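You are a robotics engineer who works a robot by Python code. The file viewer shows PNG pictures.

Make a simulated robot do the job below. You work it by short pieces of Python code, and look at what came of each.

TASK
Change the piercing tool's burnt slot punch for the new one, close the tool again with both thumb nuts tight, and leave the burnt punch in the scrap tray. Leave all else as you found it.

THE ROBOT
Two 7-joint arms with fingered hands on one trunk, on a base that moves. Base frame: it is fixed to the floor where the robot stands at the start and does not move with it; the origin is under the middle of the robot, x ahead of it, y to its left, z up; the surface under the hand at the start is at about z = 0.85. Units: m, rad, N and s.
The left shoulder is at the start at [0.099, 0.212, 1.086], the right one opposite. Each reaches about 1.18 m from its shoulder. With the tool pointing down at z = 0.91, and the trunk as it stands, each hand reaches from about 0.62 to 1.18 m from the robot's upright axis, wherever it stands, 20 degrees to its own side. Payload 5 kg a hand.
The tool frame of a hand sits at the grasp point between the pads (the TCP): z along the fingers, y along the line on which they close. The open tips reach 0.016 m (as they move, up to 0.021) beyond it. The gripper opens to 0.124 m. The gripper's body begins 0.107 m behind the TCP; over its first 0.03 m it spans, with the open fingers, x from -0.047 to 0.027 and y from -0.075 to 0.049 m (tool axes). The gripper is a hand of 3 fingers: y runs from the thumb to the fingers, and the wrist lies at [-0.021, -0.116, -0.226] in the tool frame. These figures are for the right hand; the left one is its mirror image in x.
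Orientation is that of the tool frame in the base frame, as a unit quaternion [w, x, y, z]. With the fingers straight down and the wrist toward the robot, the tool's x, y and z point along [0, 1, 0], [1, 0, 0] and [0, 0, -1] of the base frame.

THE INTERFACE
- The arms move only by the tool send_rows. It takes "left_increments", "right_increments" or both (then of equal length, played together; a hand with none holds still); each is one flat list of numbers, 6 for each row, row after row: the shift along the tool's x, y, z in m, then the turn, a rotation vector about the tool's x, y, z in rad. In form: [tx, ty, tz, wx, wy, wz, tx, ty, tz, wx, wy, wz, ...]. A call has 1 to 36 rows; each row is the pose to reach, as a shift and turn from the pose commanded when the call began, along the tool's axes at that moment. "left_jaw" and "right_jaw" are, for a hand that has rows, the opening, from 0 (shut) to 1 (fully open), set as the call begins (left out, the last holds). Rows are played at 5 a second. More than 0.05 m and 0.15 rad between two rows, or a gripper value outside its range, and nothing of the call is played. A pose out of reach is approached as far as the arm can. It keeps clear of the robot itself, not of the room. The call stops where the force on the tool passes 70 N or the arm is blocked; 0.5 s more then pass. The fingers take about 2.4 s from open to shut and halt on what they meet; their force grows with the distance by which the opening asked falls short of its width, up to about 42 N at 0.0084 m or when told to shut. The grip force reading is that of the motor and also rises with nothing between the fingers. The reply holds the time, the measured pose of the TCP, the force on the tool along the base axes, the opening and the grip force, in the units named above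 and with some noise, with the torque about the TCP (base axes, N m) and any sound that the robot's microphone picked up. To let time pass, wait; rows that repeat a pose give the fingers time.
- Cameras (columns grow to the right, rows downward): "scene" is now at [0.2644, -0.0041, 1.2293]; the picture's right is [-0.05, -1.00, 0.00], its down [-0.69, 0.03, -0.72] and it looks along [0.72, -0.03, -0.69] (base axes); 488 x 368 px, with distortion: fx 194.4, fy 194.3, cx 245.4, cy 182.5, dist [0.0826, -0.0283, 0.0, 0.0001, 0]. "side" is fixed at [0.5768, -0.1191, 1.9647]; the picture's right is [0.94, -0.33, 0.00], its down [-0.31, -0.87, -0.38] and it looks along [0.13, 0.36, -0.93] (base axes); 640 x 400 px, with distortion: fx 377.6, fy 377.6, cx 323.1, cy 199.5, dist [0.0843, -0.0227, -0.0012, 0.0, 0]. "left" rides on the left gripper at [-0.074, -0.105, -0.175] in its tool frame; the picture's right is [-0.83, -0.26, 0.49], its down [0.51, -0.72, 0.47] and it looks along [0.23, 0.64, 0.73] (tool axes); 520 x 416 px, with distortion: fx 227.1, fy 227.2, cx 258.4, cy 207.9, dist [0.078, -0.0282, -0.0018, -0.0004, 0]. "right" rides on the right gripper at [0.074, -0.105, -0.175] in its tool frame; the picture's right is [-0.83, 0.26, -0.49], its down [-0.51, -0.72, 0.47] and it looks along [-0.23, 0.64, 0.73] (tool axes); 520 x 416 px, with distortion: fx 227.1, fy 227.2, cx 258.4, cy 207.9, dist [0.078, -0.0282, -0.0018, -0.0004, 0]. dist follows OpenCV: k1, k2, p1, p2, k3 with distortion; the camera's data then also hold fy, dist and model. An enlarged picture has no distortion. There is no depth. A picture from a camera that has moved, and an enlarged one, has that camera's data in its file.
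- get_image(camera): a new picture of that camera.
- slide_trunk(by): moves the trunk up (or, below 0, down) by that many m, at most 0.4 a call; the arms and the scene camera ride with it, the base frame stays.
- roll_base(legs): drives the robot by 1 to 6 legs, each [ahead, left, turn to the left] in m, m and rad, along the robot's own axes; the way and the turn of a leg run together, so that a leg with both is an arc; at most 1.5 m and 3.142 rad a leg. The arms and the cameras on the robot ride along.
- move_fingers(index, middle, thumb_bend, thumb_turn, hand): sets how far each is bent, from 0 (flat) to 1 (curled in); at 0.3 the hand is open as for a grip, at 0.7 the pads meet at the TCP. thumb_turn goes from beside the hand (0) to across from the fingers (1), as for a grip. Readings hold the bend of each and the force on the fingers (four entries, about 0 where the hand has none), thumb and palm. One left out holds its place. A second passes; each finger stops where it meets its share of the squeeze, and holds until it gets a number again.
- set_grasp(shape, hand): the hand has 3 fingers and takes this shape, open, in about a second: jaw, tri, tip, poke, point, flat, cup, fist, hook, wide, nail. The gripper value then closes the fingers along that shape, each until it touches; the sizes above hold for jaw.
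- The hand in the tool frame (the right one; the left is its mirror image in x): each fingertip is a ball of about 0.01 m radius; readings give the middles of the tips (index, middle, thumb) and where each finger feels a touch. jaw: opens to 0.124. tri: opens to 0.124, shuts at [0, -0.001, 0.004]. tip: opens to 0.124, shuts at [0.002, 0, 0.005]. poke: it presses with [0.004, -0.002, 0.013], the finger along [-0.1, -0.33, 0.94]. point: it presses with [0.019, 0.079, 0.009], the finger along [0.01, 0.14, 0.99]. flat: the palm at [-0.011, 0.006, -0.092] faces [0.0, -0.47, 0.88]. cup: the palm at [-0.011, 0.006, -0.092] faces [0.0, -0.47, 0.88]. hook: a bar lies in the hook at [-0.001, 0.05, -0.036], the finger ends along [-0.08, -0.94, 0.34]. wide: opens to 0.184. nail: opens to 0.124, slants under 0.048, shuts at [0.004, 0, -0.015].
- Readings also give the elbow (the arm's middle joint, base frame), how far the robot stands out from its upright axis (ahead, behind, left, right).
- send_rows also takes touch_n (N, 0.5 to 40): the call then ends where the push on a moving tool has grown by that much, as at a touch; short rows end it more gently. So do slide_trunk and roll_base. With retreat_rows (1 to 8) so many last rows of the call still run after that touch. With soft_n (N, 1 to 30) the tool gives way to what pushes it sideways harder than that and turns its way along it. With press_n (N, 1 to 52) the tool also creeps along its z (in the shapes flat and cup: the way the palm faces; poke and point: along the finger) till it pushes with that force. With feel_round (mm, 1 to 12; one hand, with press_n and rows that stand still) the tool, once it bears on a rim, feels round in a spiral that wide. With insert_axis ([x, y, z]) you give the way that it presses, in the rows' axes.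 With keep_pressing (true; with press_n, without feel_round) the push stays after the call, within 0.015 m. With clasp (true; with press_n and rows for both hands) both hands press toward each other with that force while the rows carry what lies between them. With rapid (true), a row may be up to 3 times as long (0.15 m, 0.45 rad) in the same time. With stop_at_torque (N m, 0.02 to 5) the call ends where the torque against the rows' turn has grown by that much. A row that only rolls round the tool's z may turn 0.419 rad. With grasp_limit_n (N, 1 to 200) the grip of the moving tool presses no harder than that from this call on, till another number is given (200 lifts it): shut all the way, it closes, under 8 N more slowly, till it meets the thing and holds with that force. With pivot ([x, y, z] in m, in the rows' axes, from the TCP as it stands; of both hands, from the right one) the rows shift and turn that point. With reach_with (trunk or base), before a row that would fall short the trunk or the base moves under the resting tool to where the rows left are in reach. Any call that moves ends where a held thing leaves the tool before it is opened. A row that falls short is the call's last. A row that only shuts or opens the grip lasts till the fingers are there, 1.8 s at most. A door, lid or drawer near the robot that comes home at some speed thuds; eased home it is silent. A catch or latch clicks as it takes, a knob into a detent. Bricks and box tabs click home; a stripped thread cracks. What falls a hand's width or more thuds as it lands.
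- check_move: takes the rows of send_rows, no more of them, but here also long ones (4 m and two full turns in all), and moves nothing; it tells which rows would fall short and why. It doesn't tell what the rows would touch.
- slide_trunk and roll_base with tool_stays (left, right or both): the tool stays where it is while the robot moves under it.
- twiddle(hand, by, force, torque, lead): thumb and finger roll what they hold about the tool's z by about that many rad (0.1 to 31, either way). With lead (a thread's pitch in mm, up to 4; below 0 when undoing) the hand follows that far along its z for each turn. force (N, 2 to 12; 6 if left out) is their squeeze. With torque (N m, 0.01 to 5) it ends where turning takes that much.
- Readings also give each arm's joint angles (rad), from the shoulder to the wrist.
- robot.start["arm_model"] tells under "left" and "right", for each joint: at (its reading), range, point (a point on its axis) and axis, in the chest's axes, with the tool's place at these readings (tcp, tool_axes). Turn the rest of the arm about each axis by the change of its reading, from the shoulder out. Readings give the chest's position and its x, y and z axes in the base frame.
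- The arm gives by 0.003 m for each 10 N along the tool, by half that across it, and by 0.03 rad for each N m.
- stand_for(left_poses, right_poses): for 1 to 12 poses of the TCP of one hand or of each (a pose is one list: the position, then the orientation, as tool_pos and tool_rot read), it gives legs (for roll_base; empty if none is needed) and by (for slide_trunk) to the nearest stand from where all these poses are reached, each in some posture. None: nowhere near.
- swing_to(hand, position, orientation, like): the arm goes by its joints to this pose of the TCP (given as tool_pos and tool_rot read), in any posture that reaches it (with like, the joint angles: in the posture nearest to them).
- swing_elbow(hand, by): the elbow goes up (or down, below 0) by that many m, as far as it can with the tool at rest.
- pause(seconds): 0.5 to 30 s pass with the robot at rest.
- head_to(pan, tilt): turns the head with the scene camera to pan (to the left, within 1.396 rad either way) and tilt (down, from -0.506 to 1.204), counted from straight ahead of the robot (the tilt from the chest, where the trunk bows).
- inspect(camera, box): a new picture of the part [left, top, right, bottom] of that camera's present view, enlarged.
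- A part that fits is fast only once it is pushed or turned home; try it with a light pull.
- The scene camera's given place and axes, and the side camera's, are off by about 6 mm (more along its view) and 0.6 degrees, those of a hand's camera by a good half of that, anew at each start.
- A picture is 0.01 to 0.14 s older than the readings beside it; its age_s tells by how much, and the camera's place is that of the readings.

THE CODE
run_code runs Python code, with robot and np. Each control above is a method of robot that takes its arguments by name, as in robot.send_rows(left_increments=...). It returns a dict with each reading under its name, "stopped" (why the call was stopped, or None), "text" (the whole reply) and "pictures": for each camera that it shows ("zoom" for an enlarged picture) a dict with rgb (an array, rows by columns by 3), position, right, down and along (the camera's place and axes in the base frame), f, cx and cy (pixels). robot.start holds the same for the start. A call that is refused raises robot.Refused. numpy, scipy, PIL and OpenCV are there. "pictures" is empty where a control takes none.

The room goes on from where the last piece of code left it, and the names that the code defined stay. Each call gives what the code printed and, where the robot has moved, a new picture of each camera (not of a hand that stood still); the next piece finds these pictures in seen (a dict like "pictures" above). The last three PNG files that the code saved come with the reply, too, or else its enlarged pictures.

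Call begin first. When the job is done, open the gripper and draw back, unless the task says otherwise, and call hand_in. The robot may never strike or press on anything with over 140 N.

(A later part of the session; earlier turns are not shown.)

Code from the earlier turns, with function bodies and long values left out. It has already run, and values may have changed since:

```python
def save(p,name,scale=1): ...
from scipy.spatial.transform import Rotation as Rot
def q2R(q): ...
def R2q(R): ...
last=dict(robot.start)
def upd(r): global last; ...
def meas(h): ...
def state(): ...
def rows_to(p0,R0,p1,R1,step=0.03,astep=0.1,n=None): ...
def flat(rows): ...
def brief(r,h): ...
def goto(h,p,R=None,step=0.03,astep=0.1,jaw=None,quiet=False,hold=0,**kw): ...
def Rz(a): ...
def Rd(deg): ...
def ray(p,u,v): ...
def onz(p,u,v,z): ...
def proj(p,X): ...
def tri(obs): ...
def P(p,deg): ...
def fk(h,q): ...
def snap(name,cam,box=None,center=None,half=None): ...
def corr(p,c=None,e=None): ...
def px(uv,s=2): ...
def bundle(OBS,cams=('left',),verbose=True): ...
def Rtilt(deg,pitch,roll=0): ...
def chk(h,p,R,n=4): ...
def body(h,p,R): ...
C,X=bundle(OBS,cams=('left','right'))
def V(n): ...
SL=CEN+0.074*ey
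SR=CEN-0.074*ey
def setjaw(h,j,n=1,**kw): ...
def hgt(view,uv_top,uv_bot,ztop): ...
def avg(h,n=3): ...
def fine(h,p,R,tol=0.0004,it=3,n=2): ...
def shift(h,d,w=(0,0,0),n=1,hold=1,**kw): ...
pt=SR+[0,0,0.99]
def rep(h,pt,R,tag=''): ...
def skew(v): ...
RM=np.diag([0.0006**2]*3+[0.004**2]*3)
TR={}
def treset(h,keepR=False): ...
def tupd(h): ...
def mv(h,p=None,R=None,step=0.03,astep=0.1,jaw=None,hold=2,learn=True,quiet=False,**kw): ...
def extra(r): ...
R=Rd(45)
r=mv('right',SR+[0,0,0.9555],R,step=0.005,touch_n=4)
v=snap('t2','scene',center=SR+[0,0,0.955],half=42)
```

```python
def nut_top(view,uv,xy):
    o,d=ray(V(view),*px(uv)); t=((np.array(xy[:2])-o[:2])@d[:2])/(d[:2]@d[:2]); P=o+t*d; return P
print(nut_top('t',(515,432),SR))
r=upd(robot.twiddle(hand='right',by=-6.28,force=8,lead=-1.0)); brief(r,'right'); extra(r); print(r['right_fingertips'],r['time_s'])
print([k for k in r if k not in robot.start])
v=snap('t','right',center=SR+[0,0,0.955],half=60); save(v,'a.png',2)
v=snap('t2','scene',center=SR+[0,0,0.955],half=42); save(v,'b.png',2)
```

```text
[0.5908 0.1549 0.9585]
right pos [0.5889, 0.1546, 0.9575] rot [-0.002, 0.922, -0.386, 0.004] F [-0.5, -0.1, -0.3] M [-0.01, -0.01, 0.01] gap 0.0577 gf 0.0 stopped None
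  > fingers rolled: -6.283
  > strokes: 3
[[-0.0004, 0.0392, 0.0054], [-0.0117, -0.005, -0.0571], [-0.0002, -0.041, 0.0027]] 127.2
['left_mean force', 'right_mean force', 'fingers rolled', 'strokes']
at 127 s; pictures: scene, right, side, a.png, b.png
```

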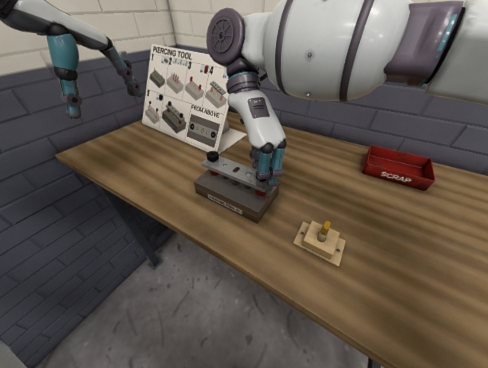

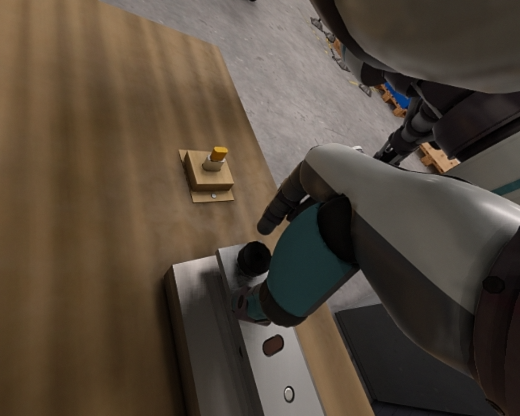

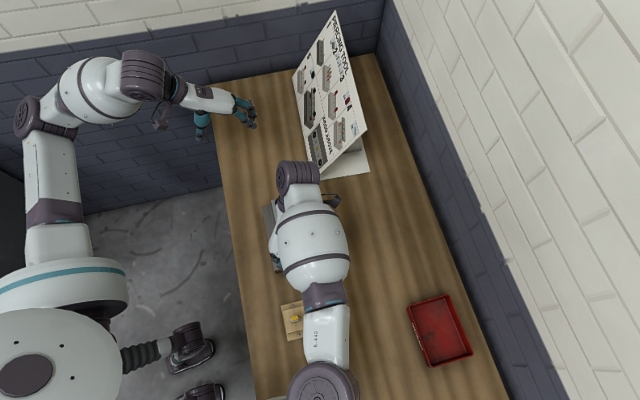

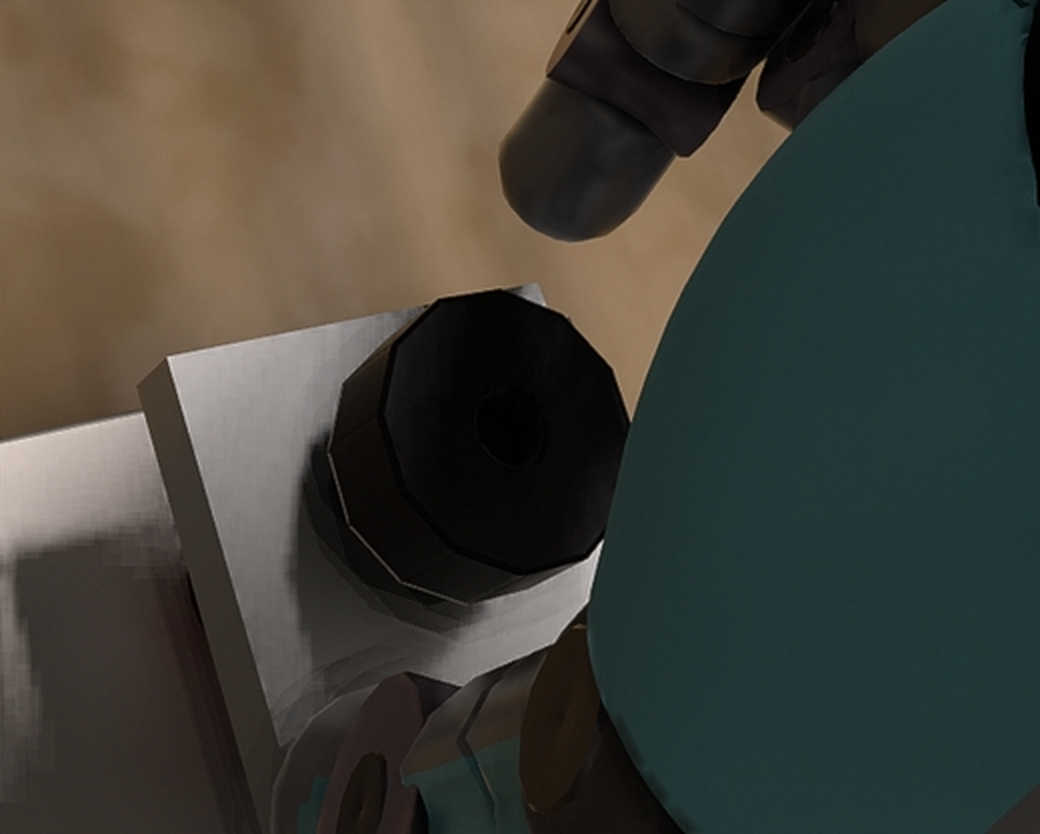

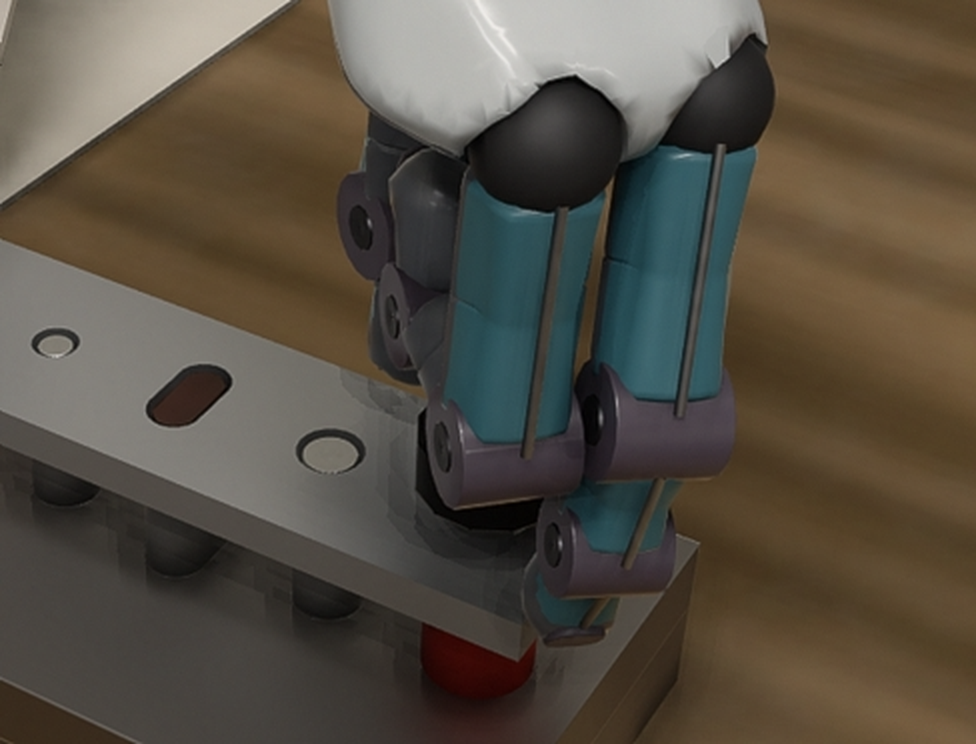

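```python
print(nut_top('t',(511,427),SR)); print(r['text'])
treset('right')
mv('right',SR+[0,0,0.9575],Rd(135),astep=0.14); print(last['right_joint angles'])
mv('right',SR+[0,0,0.9575],Rd(45),astep=0.14); print(last['right_joint angles'])
mv('right',SR+[0,0,0.9575],Rd(45))
v=snap('t','right',center=SR+[0,0,0.955],half=60); save(v,'a.png',2)
v=snap('t2','scene',center=SR+[0,0,0.955],half=42); save(v,'b.png',2)
```

```text
[0.5907 0.1555 0.9582]
time_s: 127.2
left_tool_pos: [0.5293, 0.5012, 1.083]
left_tool_rot: [0.001, 0.708, 0.706, 0.001]
left_ft_force: [-0.3, 1.0, 0.6]
left_mean force: [-0.03, -0.03, 0.27]
left_moment: [0.01, 0.0, -0.01]
left_finger_gap: 0.1237
left_finger_force: 0.1
left_shape: jaw
left_bend: [0.3, 0.3, 0.3, 0.97]
left_finger forces: [0.0, 0.1, 0.0, 0.1, 0.0, 0.0]
left_fingertips: [[-0.0095, 0.0709, 0.0042], [0.0163, 0.0714, 0.0046], [0.0004, -0.0723, 0.0018]]
left_joint angles: [-0.028, 1.428, 1.278, 2.176, 1.527, -1.571, 0.466]
left_elbow: [0.084, 0.6882, 1.0632]
right_tool_pos: [0.5889, 0.1546, 0.9575]
right_tool_rot: [-0.002, 0.922, -0.386, 0.004]
right_ft_force: [-0.5, -0.1, -0.3]
right_mean force: [0.15, -0.35, -0.03]
right_moment: [-0.01, -0.01, 0.01]
right_finger_gap: 0.0577
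right_finger_force: 0.0
right_shape: tip
right_bend: [0.5, 0.93, 0.53, 1.0]
right_finger forces: [0.1, 0.0, 0.0, 0.1, 0.1, 0.0]
right_fingertips: [[-0.0004, 0.0392, 0.0054], [-0.0117, -0.005, -0.0571], [-0.0002, -0.041, 0.0027]]
right_joint angles: [2.426, 0.014, -1.656, 1.475, 2.222, -2.009, -2.391]
right_elbow: [0.5639, -0.1822, 1.2022]
trunk travel left (down, up): [-0.288, 0.276]
robot x, y, heading: [-0.0039, -0.0019, -0.0]
stands out: [0.743, 0.296, 0.77, 0.28]
chest position: [0.0805, -0.0001, 1.1061]
chest axes: [[0.8114, 0.0, -0.5845], [0.0, 1.0, 0.0], [0.5845, 0.0, 0.8114]]
head pan, tilt: [0.45, 0.75]
fingers rolled: -6.283
strokes: 3
right est [0.5909 0.1555 0.9571] meas [0.5911 0.1556 0.9568] rerr [0.3 4.5 3.1] F [-0.09, 0.13, -0.14] M [-0.03, 0.0, -0.03] gap 0.0577 gf 0.0 stop None
[2.492, 0.316, -1.773, 1.674, 2.457, -1.159, -1.216]
right est [0.5909 0.1557 0.958 ] meas [0.5912 0.1562 0.9589] rerr [ 5.5 -2.3 -3.1] F [0.46, -0.28, -0.04] M [-0.01, -0.01, 0.01] gap 0.0577 gf 0.0 stop None
[2.786, 0.367, -1.976, 2.121, 1.344, -0.778, 1.15]
right est [0.5904 0.1555 0.9577] meas [0.5897 0.1557 0.9581] rerr [-1.5 -3.7 -3.1] F [-0.27, -0.15, 0.03] M [-0.01, 0.01, -0.01] gap 0.0577 gf 0.1 stop None
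at 134 s; pictures: scene, right, side, a.png, b.png
```

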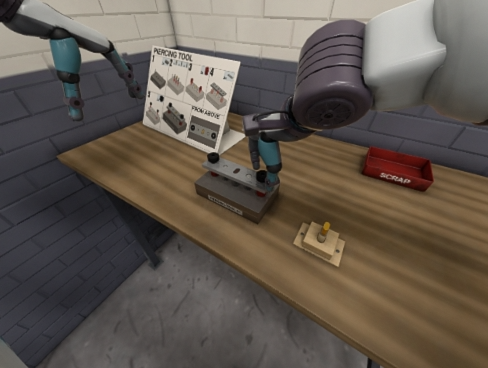

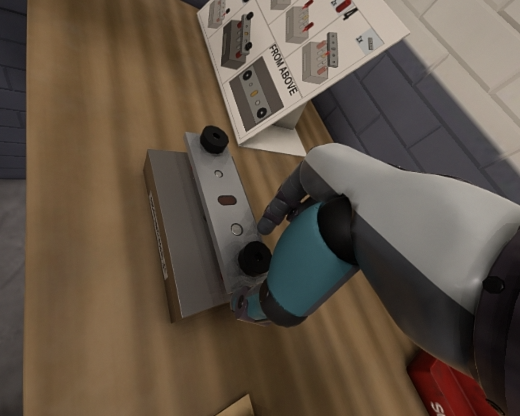

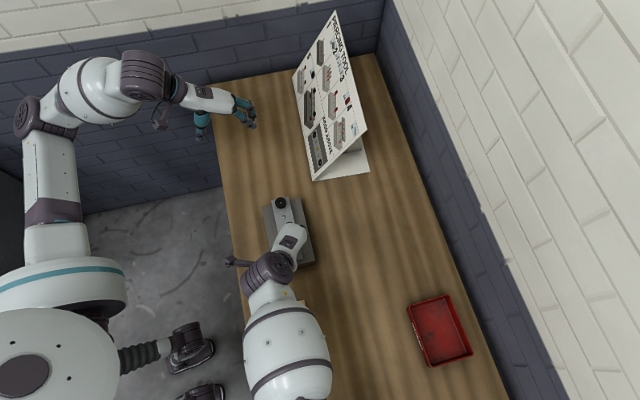

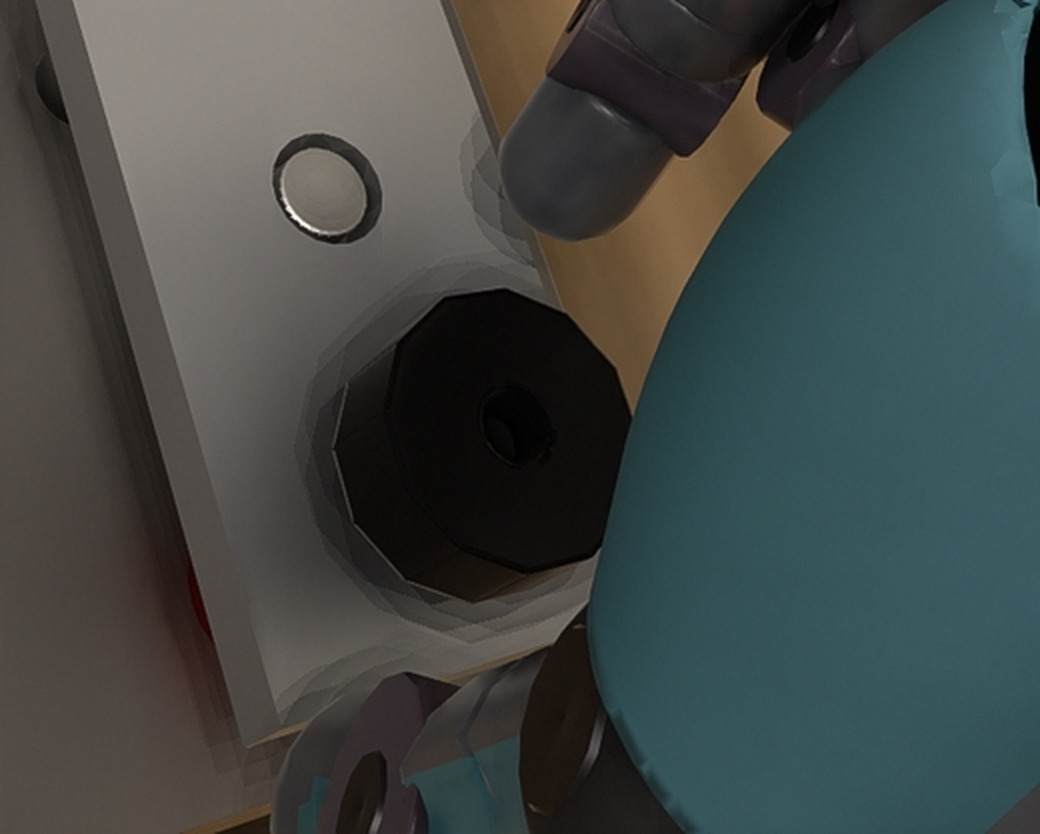

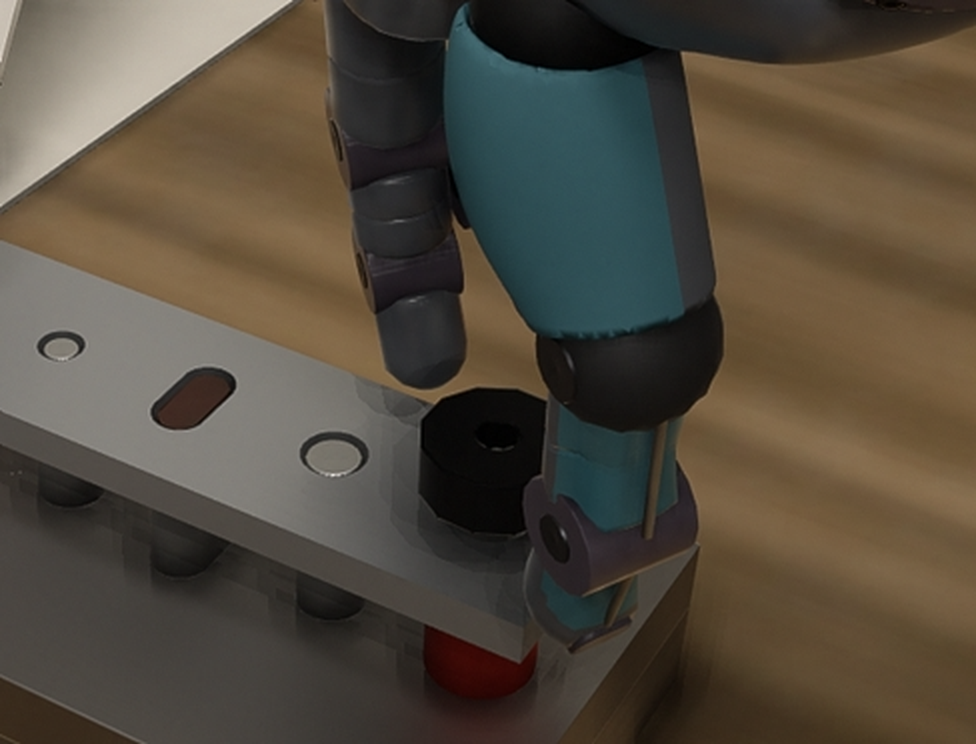

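```python
import time
mv('right',SR+[0,0,1.0],Rd(0),astep=0.14)
upd(robot.set_grasp(shape='tri',hand='right')); setjaw('right',0.36,2)
mv('right',SR+[0,0,0.975],Rd(0))
mv('right',SR+[0,0,0.957],Rd(0),step=0.005,touch_n=4)
def grip(h,lim,n=3):
    r=setjaw(h,0.0,n,grasp_limit_n=lim)
    print('grip gap',r[h+'_finger_gap'],'gf',r[h+'_finger_force'],'ff',r[h+'_finger forces'],'tips',r[h+'_fingertips'],'F',r.get(h+'_mean force'),'M',r[h+'_moment'],r['stopped']); return r
t0=time.time()
r=grip('right',14); r=state(); print(r['right_finger forces'],r['right_mean force'],r['right_fingertips'])
for a in [40,80,120]:
    r=mv('right',SR+[0,0,0.957+a/360*0.001],Rd(a),astep=0.14,learn=False); print(r['right_finger forces'],r['right_fingertips'],r['right_joint angles'])
print(time.time()-t0,r['time_s'])
v=snap('t','right',center=SR+[0,0,0.955],half=60); save(v,'a.png',2)
```

```text
right est [0.5908 0.1555 1.0001] meas [0.5912 0.1557 1.0003] rerr [ 0.  -2.8  1.4] F [0.02, -0.04, -0.08] M [0.01, -0.02, 0.05] gap 0.0577 gf 0.0 stop None
right est [0.5907 0.1556 0.9751] meas [0.5908 0.1559 0.9753] rerr [-1.4 -4.2  2.8] F [0.19, 0.61, -0.36] M [0.02, 0.01, 0.01] gap 0.0432 gf 0.0 stop None
right est [0.5908 0.1554 0.9569] meas [0.5912 0.1552 0.9566] rerr [-1.4 -4.2  2.8] F [-0.23, -0.14, -0.14] M [-0.04, 0.0, -0.01] gap 0.0432 gf 0.1 stop None
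grip gap 0.0212 gf 13.9 ff [5.5, 5.2, 0.1, 0.1, 11.9, 0.0] tips [[0.0134, 0.0179, 0.0045], [-0.0129, 0.0183, 0.0054], [-0.0002, -0.0232, 0.0032]] F [0.17, -0.32, -0.01] M [0.01, 0.02, 0.02] None
[5.4, 5.2, 0.0, 0.1, 12.0, 0.0] [-1.01, -0.34, 0.1] [[0.0134, 0.0179, 0.0045], [-0.0129, 0.0183, 0.0054], [-0.0002, -0.0232, 0.0032]]
right est [0.5907 0.1555 0.9571] meas [0.5909 0.1552 0.9567] rerr [-3.5 -2.8  6.2] F [-0.95, 1.35, -0.03] M [0.07, 0.01, -0.04] gap 0.0197 gf 14.3 stop None
[7.9, 6.7, 0.0, 0.0, 12.9, 0.1] [[0.0128, 0.0172, 0.0048], [-0.0134, 0.0191, 0.0041], [0.0009, -0.0228, 0.0029]] [2.552, 0.415, -1.742, 2.131, 1.243, -1.061, 1.171]
right est [0.5907 0.1555 0.9572] meas [0.5908 0.1553 0.9571] rerr [-0.3 -4.   2.3] F [-2.85, -0.41, 0.46] M [0.05, -0.03, 0.0] gap 0.0188 gf 14.2 stop None
[9.3, 8.9, 0.0, 0.1, 13.9, 0.0] [[0.0128, 0.0172, 0.0048], [-0.0123, 0.0184, 0.0052], [0.0001, -0.0229, 0.0021]] [2.424, 0.478, -1.66, 1.995, 1.686, -0.86, 0.138]
right est [0.5907 0.1555 0.9573] meas [0.5903 0.1554 0.9571] rerr [6.7 5.9 0.3] F [-1.95, -0.48, 1.72] M [0.07, 0.02, -0.04] gap 0.0182 gf 13.9 stop None
[11.4, 10.9, 0.1, 0.1, 13.3, 0.0] [[0.0133, 0.0176, 0.007], [-0.0112, 0.0194, 0.0055], [0.0001, -0.0229, 0.0021]] [2.251, 0.389, -1.487, 1.763, 2.096, -1.18, -0.78]
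12.75712776184082 148.2
at 148 s; pictures: scene, right, side, a.png
```

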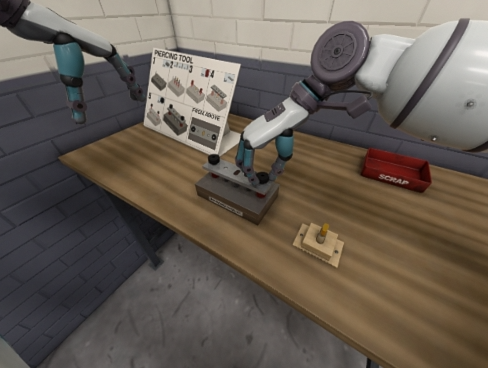

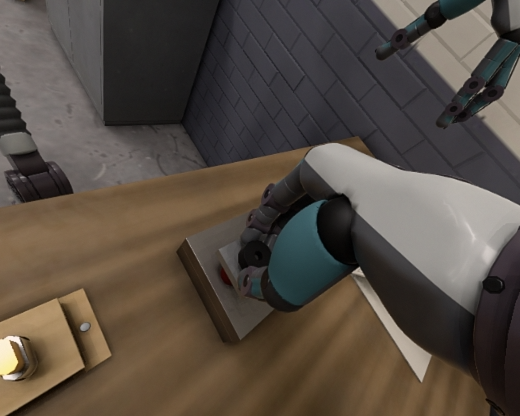

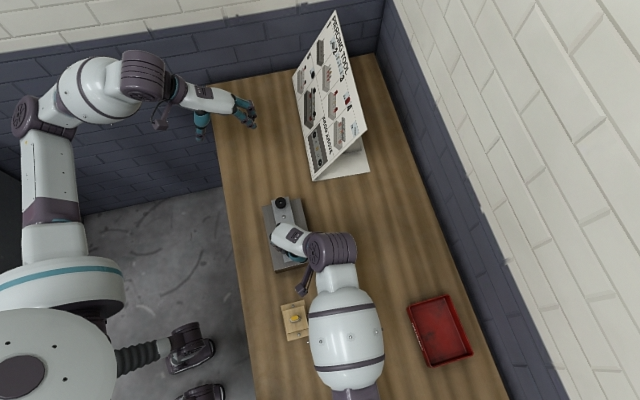

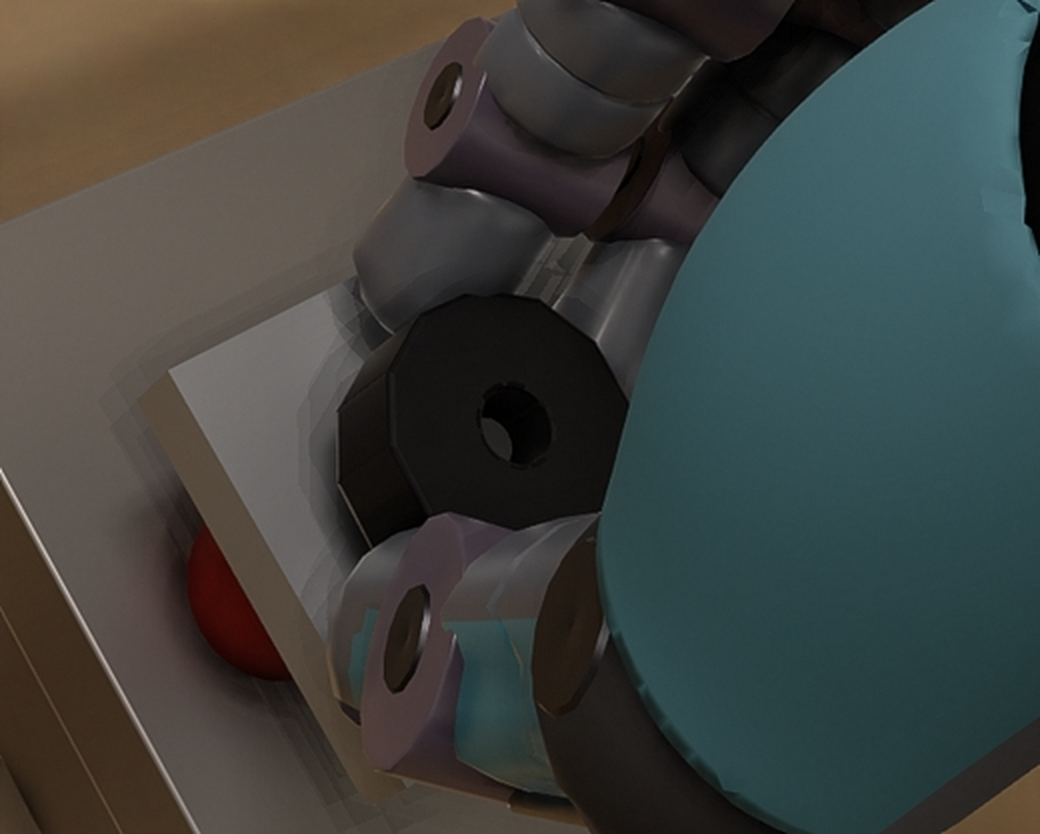

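```python
PITCH=0.001
def pulltest(h,dz=0.002):
    t=TR[h]; p=t['p'].copy()
    F0=np.array(last.get(h+'_mean force',last[h+'_ft_force']))
    r=mv(h,p+[0,0,dz],hold=4,learn=False,quiet=True); F=np.array(r[h+'_mean force'])
    return F0,F,p
def undo(h,S,z,a0,a1,n,lim=14,first_grip=True):
    for i in range(n):
        mv(h,S+[0,0,z],Rd(a1),jaw=0.36,hold=2,quiet=True,learn=False,step=0.01) if False else None
        setjaw(h,0.36,1)
        mv(h,S+[0,0,z],Rd(a0),astep=0.14,quiet=True)
        r=setjaw(h,0.0,3,grasp_limit_n=lim); g=r[h+'_finger_gap']
        z+=abs(a1-a0)/360*PITCH
        r=mv(h,S+[0,0,z],Rd(a1),astep=0.14,hold=3,learn=False,quiet=True); st=r['stopped']; M=r[h+'_moment']
        TURN[h]+=abs(a1-a0)
        F0,F,p=pulltest(h)
        print(i,'turned',TURN[h],'z',round(z,4),'gap',g,last[h+'_finger_gap'],'F0',F0,'Fpull',F,'M',M,st); extra(r)
        if st: return z,'stopped'
        if F[2]>-1.2 and F[2]-F0[2]>-1.2: return z,'free'
        mv(h,p,hold=0,learn=False,quiet=True)
    return z,'on'
TURN={'right':480,'left':0}
F0,F,p=pulltest('right'); print(F0,F); mv('right',p,learn=False)
zR,s=undo('right',SR,0.9573,0,135,4); print(zR,s)
v=snap('t','right',center=SR+[0,0,0.955],half=60); save(v,'a.png',2)
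```

```text
[-1.95 -0.48  1.72] [-2.51 -0.66 -2.18]
right est [0.5907 0.1555 0.9573] meas [0.5903 0.1555 0.9572] rerr [ 0.9  4.4 -1.6] F [-2.71, -1.41, 0.86] M [-0.01, 0.03, -0.04] gap 0.0182 gf 13.7 stop None
0 turned 615 z 0.9577 gap 0.0237 0.0212 F0 [-2.41 -1.94  0.16] Fpull [-2.65 -1.74 -2.04] M [-0.02, 0.01, -0.02] None
  > right joints allow a turn about the tool's z of: [4.014, -2.094]
1 turned 750 z 0.9581 gap 0.0218 0.0205 F0 [-5.79 -2.12 -0.04] Fpull [-6.62 -0.76 -3.43] M [0.02, 0.04, -0.04] None
  > right joints allow a turn about the tool's z of: [4.014, -2.094]
2 turned 885 z 0.9584 gap 0.0221 0.0212 F0 [-2.9  -0.15  0.14] Fpull [-3.62  2.06 -3.92] M [0.01, -0.02, -0.08] None
  > right joints allow a turn about the tool's z of: [4.014, -2.094]
3 turned 1020 z 0.9588 gap 0.024 0.0225 F0 [-1.36 -1.77  0.05] Fpull [-2.92 -1.55 -3.26] M [0.04, 0.03, -0.05] None
  > right joints allow a turn about the tool's z of: [4.014, -2.094]
0.9588000000000001 on
at 203 s; pictures: scene, right, side, a.png
```

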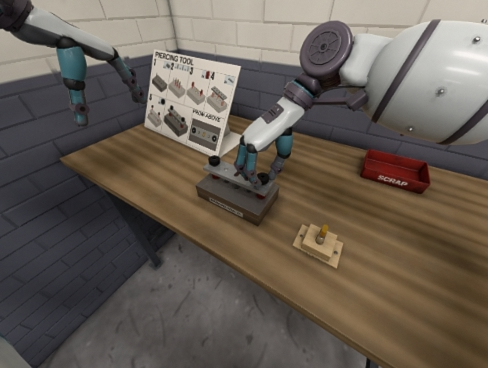

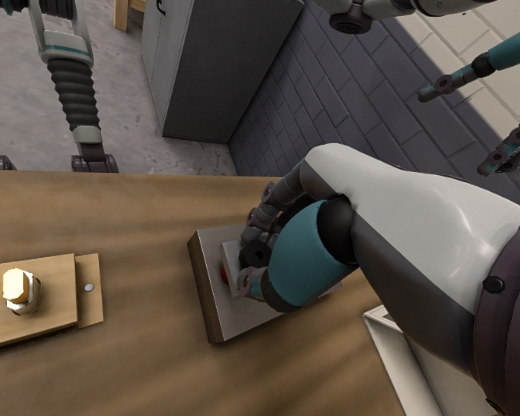

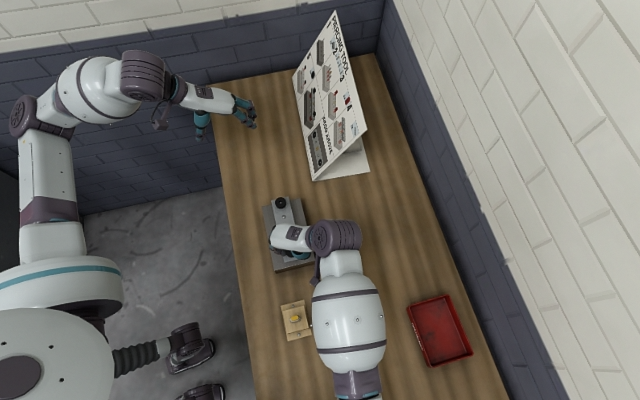

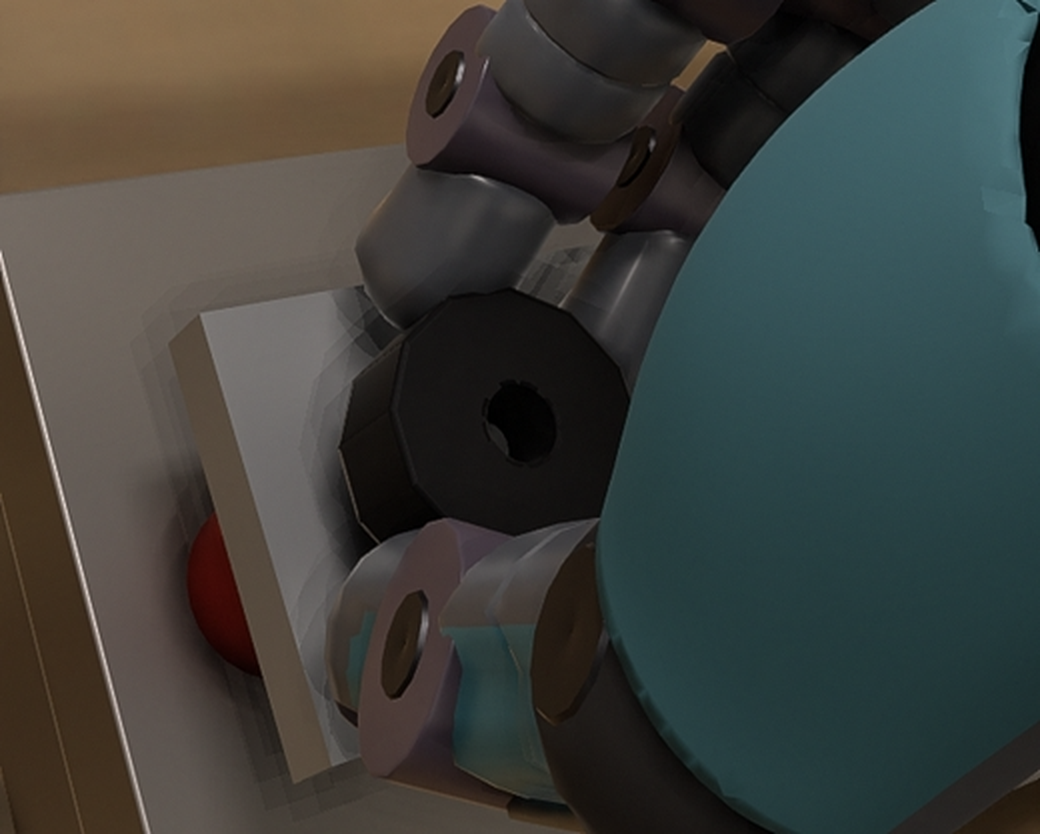

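```python
print(nut_top('t',(519,422),SR))
zR,s=undo('right',SR,zR,0,135,6); print(zR,s)
v=snap('t','right',center=SR+[0,0,zR],half=60); save(v,'a.png',2)
```

```text
[0.5905 0.1554 0.9606]
0 turned 1155 z 0.9592 gap 0.024 0.023 F0 [-1.71 -0.25  0.2 ] Fpull [-2.6  -0.55 -4.03] M [0.02, 0.03, -0.03] None
  > right joints allow a turn about the tool's z of: [4.014, -2.094]
1 turned 1290 z 0.9596 gap 0.0228 0.0209 F0 [-0.62 -0.1   1.97] Fpull [-1.92 -0.78 -1.83] M [0.04, -0.01, 0.0] None
  > right joints allow a turn about the tool's z of: [4.014, -2.094]
2 turned 1425 z 0.9599 gap 0.0215 0.0216 F0 [ 0.3  -0.3   0.29] Fpull [-0.26  0.08 -4.24] M [0.06, 0.03, -0.04] None
  > right joints allow a turn about the tool's z of: [4.014, -2.094]
3 turned 1560 z 0.9603 gap 0.022 0.0214 F0 [0.19 0.33 0.6 ] Fpull [-0.04  0.4  -1.2 ] M [0.02, 0.01, -0.02] None
  > right joints allow a turn about the tool's z of: [4.189, -2.094]
4 turned 1695 z 0.9607 gap 0.023 0.0231 F0 [ 0.32 -0.93  0.93] Fpull [-0.31  0.   -0.73] M [0.0, 0.02, 0.0] None
  > right joints allow a turn about the tool's z of: [4.189, -2.094]
5 turned 1830 z 0.9611 gap 0.0239 0.0236 F0 [ 0.28 -1.36 -0.2 ] Fpull [ 0.23 -0.73 -0.92] M [-0.04, 0.02, 0.01] None
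  > right joints allow a turn about the tool's z of: [4.189, -2.094]
0.9610500000000002 free
at 282 s; pictures: scene, right, side, a.png
```

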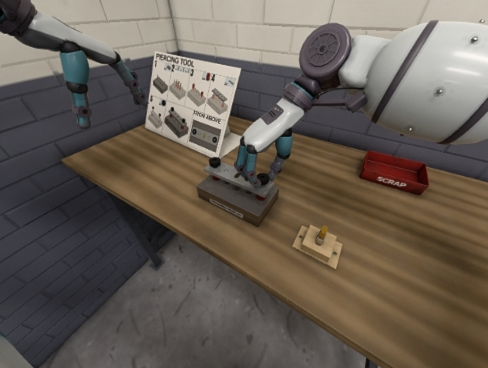

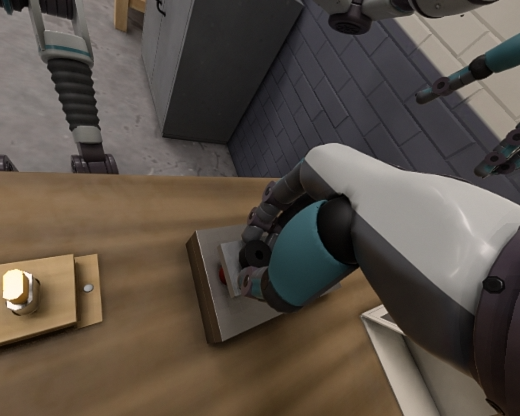

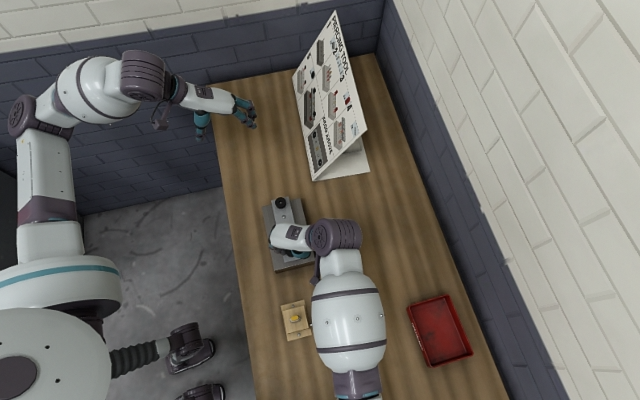

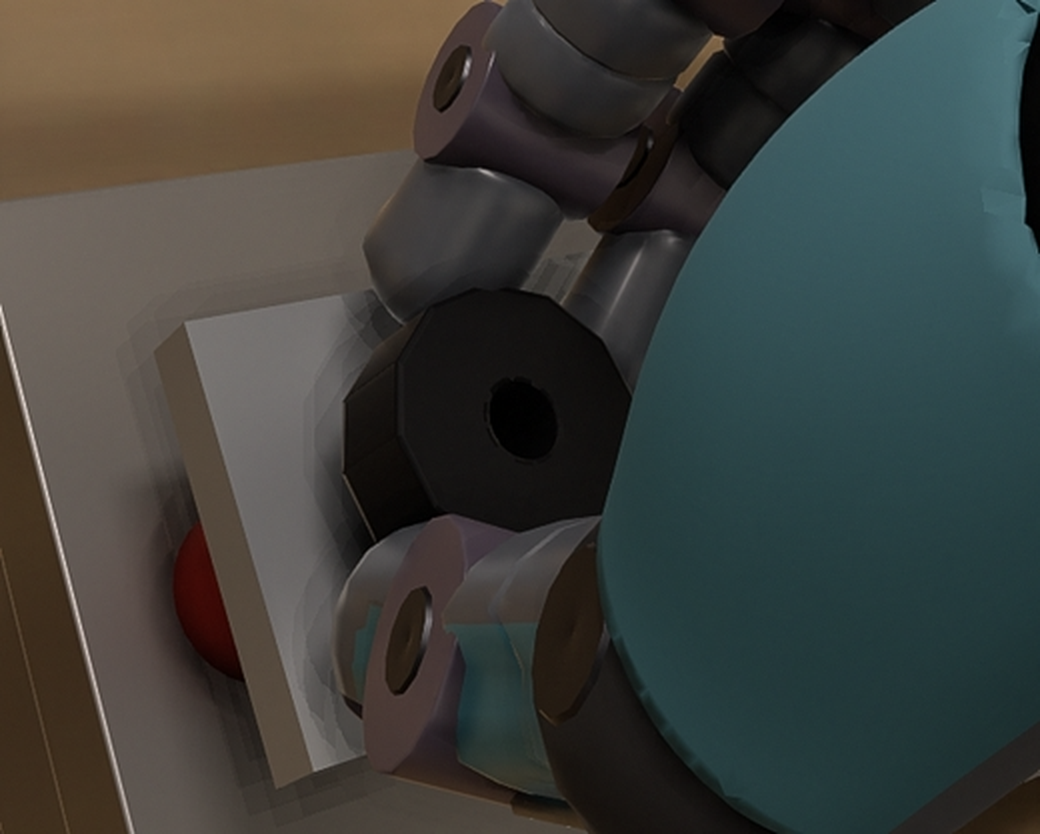

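```python
z=TR['right']['p'][2]
for dz in [0.002,0.004,0.007,0.011,0.016,0.024]:
    r=mv('right',SR+[0,0,z+dz],hold=3,learn=False,step=0.003,touch_n=5)
    if r['stopped'] or r['right_mean force'][2]<-3: break
v=snap('t','right',center=TR['right']['p']-[0,0,0.01],half=60); save(v,'a.png',2)
v=snap('t2','scene',center=SR+[0,0,0.96],half=42); save(v,'b.png',2)
```

```text
right est [0.5907 0.1555 0.9651] meas [0.5912 0.1561 0.9644] rerr [1.8 0.8 3.1] F [-0.18, 0.14, -0.58] M [0.0, -0.03, 0.01] gap 0.024 gf 13.6 stop None
right est [0.5907 0.1555 0.9671] meas [0.5905 0.1552 0.9672] rerr [1.8 0.8 3.1] F [-0.17, 0.12, -0.87] M [-0.01, 0.02, 0.01] gap 0.024 gf 14.3 stop None
right est [0.5907 0.1555 0.9701] meas [0.5915 0.1558 0.9706] rerr [1.8 0.8 3.1] F [-0.24, -0.11, -0.89] M [0.02, -0.02, 0.02] gap 0.024 gf 13.7 stop None
right est [0.5907 0.1555 0.9741] meas [0.5909 0.1552 0.9737] rerr [1.8 0.8 3.1] F [0.04, 0.7, -0.64] M [0.01, 0.0, 0.0] gap 0.024 gf 13.6 stop None
right est [0.5907 0.1555 0.9791] meas [0.5908 0.1544 0.9801] rerr [1.8 0.8 3.1] F [-0.11, 0.19, -0.68] M [0.04, 0.0, -0.01] gap 0.0232 gf 13.8 stop None
right est [0.5907 0.1555 0.9871] meas [0.5898 0.155  0.9878] rerr [1.8 0.8 3.1] F [0.26, -0.43, -0.69] M [0.01, 0.02, 0.0] gap 0.0232 gf 13.7 stop None
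at 289 s; pictures: scene, right, side, a.png, b.png
```

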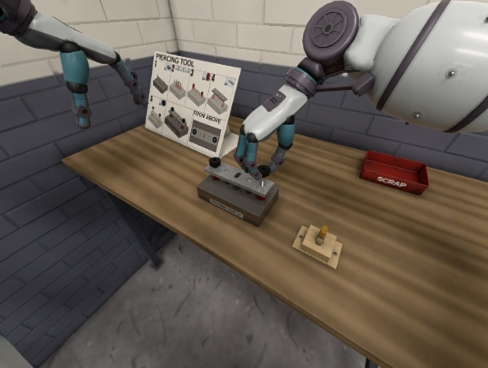

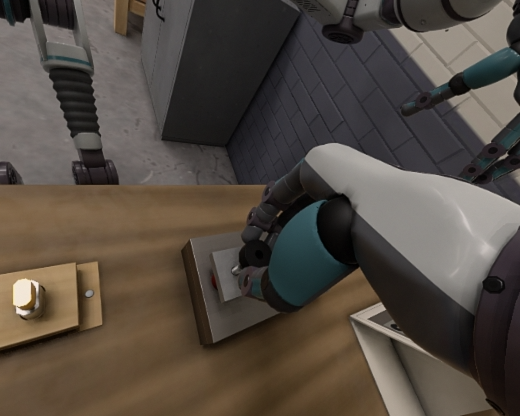

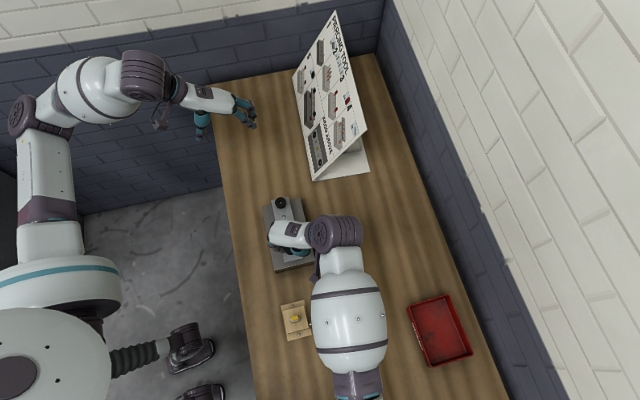

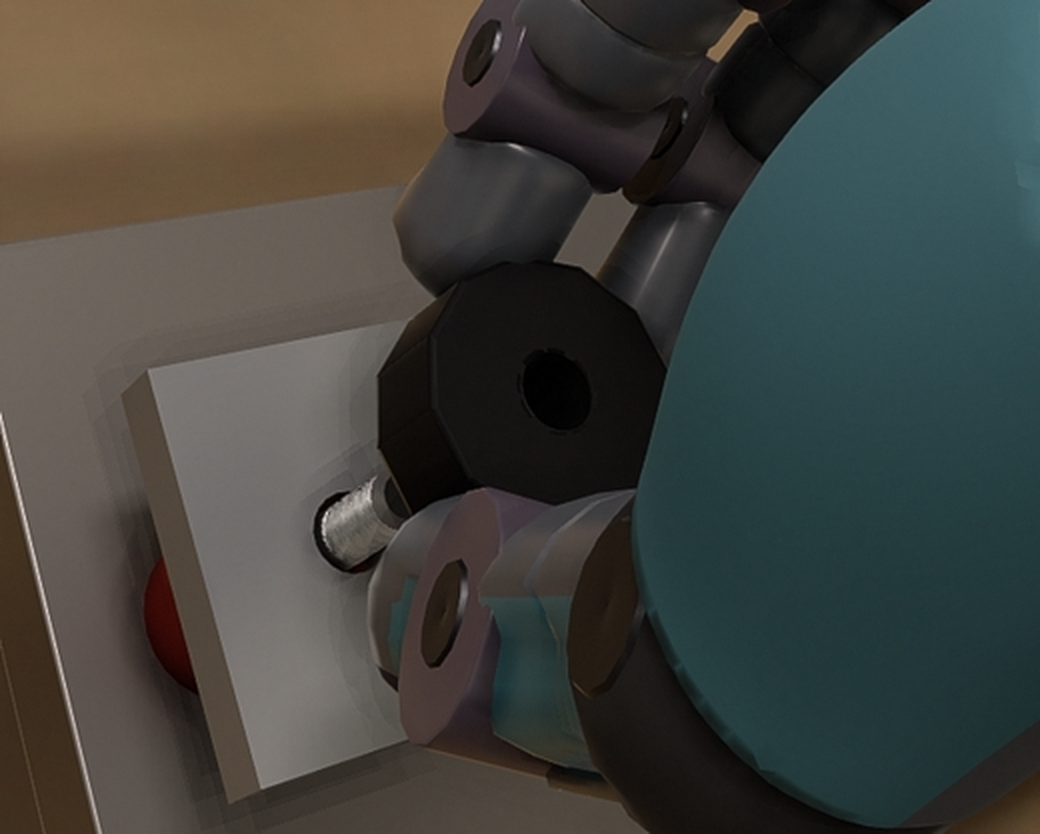

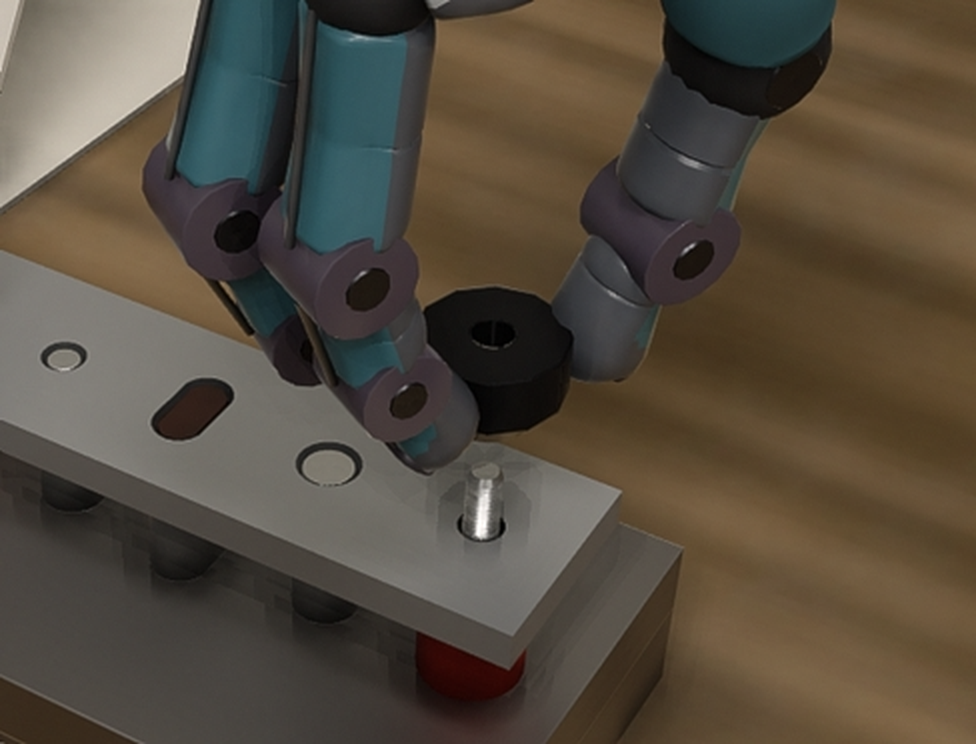

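```python
PARK_R=np.array([0.68,0.03,0])
mv('right',SR+[0,0,1.0],learn=False)
mv('right',PARK_R+[0,0,1.0],Rd(45),astep=0.1)
mv('right',PARK_R+[0,0,0.90],step=0.02)
mv('right',PARK_R+[0,0,0.878],step=0.01)
r=mv('right',PARK_R+[0,0,0.864],step=0.001,touch_n=2.5,learn=False); extra(r)
r=state(); brief(r,'right'); print(r['right_mean force'],r['right_fingertips'])
v=snap('t','right',center=TR['right']['p']-[0,0,0.01],half=60); save(v,'a.png',2)
```

```text
right est [0.5907 0.1555 1.    ] meas [0.5904 0.1552 1.0003] rerr [1.8 0.8 3.1] F [-0.53, -0.4, -0.23] M [-0.02, -0.01, -0.03] gap 0.0232 gf 14.4 stop None
right est [0.6802 0.0301 0.9997] meas [0.6804 0.0301 0.9996] rerr [2.6 1.1 1.4] F [-0.2, -0.41, -0.68] M [0.01, -0.01, -0.02] gap 0.0226 gf 14.2 stop None
right est [0.6802 0.0299 0.8999] meas [0.6804 0.0297 0.8998] rerr [1.7 0.6 2.5] F [-0.05, 0.28, -0.87] M [0.0, -0.01, 0.0] gap 0.0226 gf 13.7 stop None
right est [0.6801 0.0301 0.8782] meas [0.6802 0.0302 0.8787] rerr [1.4 0.6 2. ] F [0.51, -0.21, -0.9] M [-0.01, -0.03, 0.0] gap 0.0232 gf 14.3 stop None
right est [0.6797 0.0295 0.8695] meas [0.6797 0.0295 0.8695] rerr [1.5 0.8 1.9] F [-0.1, 0.0, 0.4] M [-0.01, 0.0, -0.04] gap 0.0237 gf 13.7 stop stopped in row 14 (right hand): the force on the tool changed by as much as was asked; the commanded pose now lies on the row's line, as far along as the tool got
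  > right joints allow a turn about the tool's z of: [2.269, -3.491]
  > stopped in row 14 (right hand): the force on the tool changed by as much as was asked; the commanded pose now lies on the row's line, as far along as the tool got
right pos [0.6797, 0.0295, 0.8695] rot [-0.001, 0.381, 0.924, 0.001] F [0.2, -0.1, 0.9] M [-0.01, -0.03, -0.02] gap 0.0237 gf 13.9 stopped None
[0.22, -0.01, 0.56] [[0.0128, 0.0189, 0.0038], [-0.0124, 0.0194, 0.0043], [0.0004, -0.021, 0.0031]]
at 300 s; pictures: scene, right, side, a.png
```

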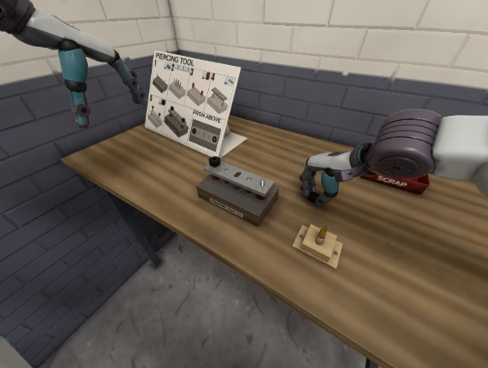

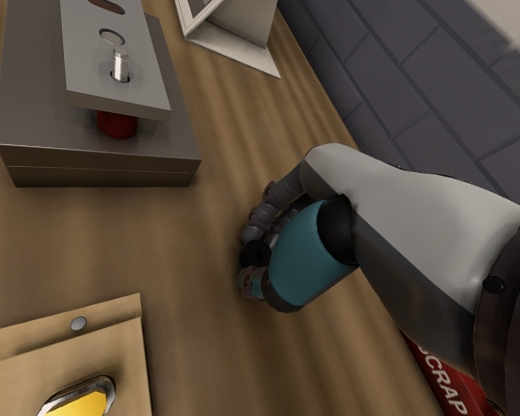

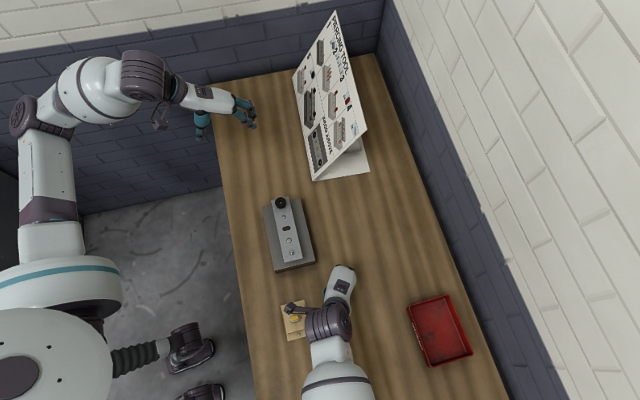

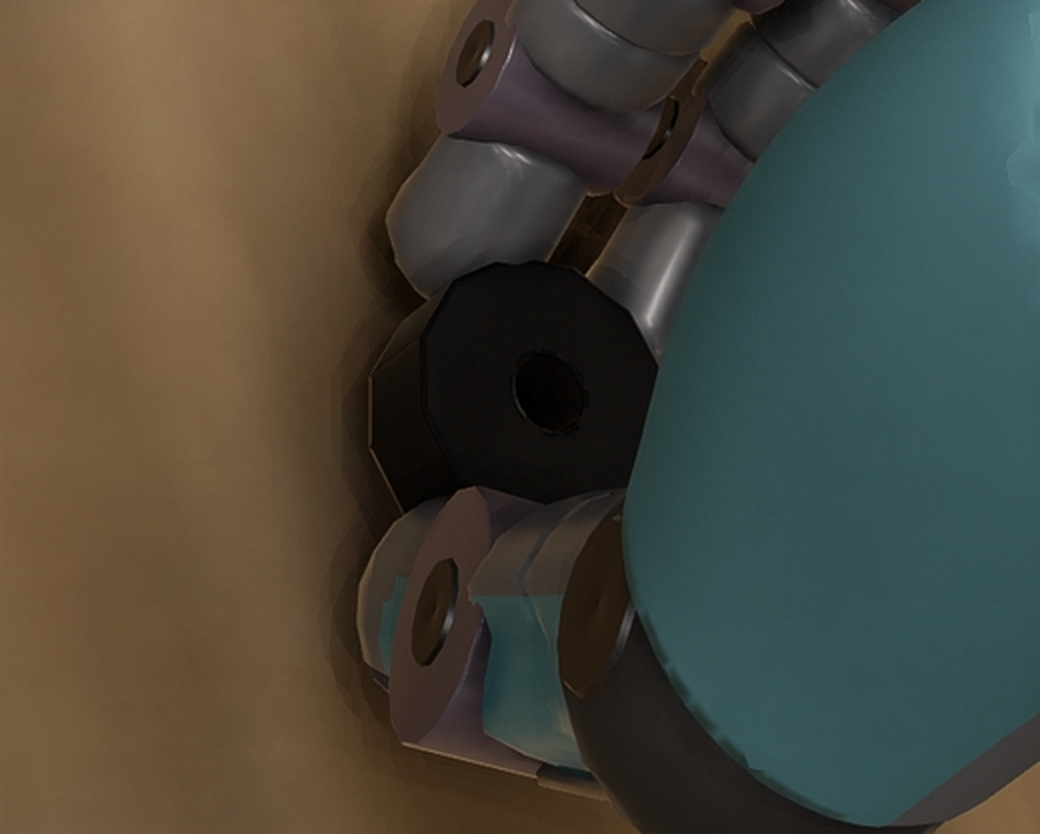

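```python
setjaw('right',0.38,2)
mv('right',PARK_R+[0,0,0.92],step=0.01)
v=snap('parkR','right',center=PARK_R+[0,0,0.865],half=50); save(v,'a.png',2)
mv('right',[0.66,-0.05,1.03],Rd(45))
state(); treset('left')
upd(robot.set_grasp(shape='tri',hand='left')); setjaw('left',0.36,2)
mv('left',SL+[0,0,1.04],Rd(-45),astep=0.12); print(last['left_joint angles'])
mv('left',SL+[0,0,1.01],Rd(-110),astep=0.12); print(last['left_joint angles'],last['left_elbow'])
for z in [0.99,0.98]: mv('left',SL+[0,0,z],Rd(-110))
v=snap('t','left',center=SL+[0,0,0.96],half=60); save(v,'b.png',2)
print(last['left_fingertips'])
```

```text
right est [0.6798 0.0294 0.9199] meas [0.6796 0.0288 0.9199] rerr [1.5 0.8 1.9] F [0.11, -0.18, 0.38] M [0.01, 0.0, 0.02] gap 0.0475 gf 0.1 stop None
right est [ 0.6599 -0.0491  1.0299] meas [ 0.6598 -0.0481  1.0297] rerr [2.6 1.1 3.2] F [0.1, -0.21, 0.18] M [-0.03, 0.01, 0.02] gap 0.0475 gf 0.0 stop None
left est [0.6051 0.3041 1.0392] meas [0.6049 0.3051 1.039 ] rerr [ 1.8  0.8 -1.4] F [0.06, -0.59, -0.36] M [-0.01, 0.01, 0.0] gap 0.0457 gf 0.1 stop None
[-0.112, 1.784, 0.997, 2.136, 1.874, -1.059, -0.042]
left est [0.6054 0.302  1.0106] meas [0.6054 0.3009 1.0112] rerr [-2.   0.3 -2.6] F [0.02, 0.63, 0.17] M [0.02, -0.03, 0.02] gap 0.0457 gf 0.1 stop None
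[-0.391, 1.986, 1.108, 1.838, 2.431, -1.412, -1.34] [0.288, 0.6382, 1.2233]
left est [0.6054 0.3025 0.9899] meas [0.6051 0.3019 0.9898] rerr [-2.   0.3 -2.6] F [-0.04, -0.05, 0.07] M [0.0, -0.03, 0.0] gap 0.0457 gf 0.0 stop None
left est [0.6059 0.3028 0.9799] meas [0.6071 0.3029 0.9794] rerr [-1.6  2.3 -2.6] F [0.15, 0.16, -0.46] M [0.02, -0.03, -0.01] gap 0.0457 gf 0.0 stop None
[[-0.0117, 0.0315, 0.0042], [0.0126, 0.0319, 0.0054], [0.0003, -0.0334, 0.003]]
at 315 s; pictures: scene, right, left, side, a.png, b.png
```

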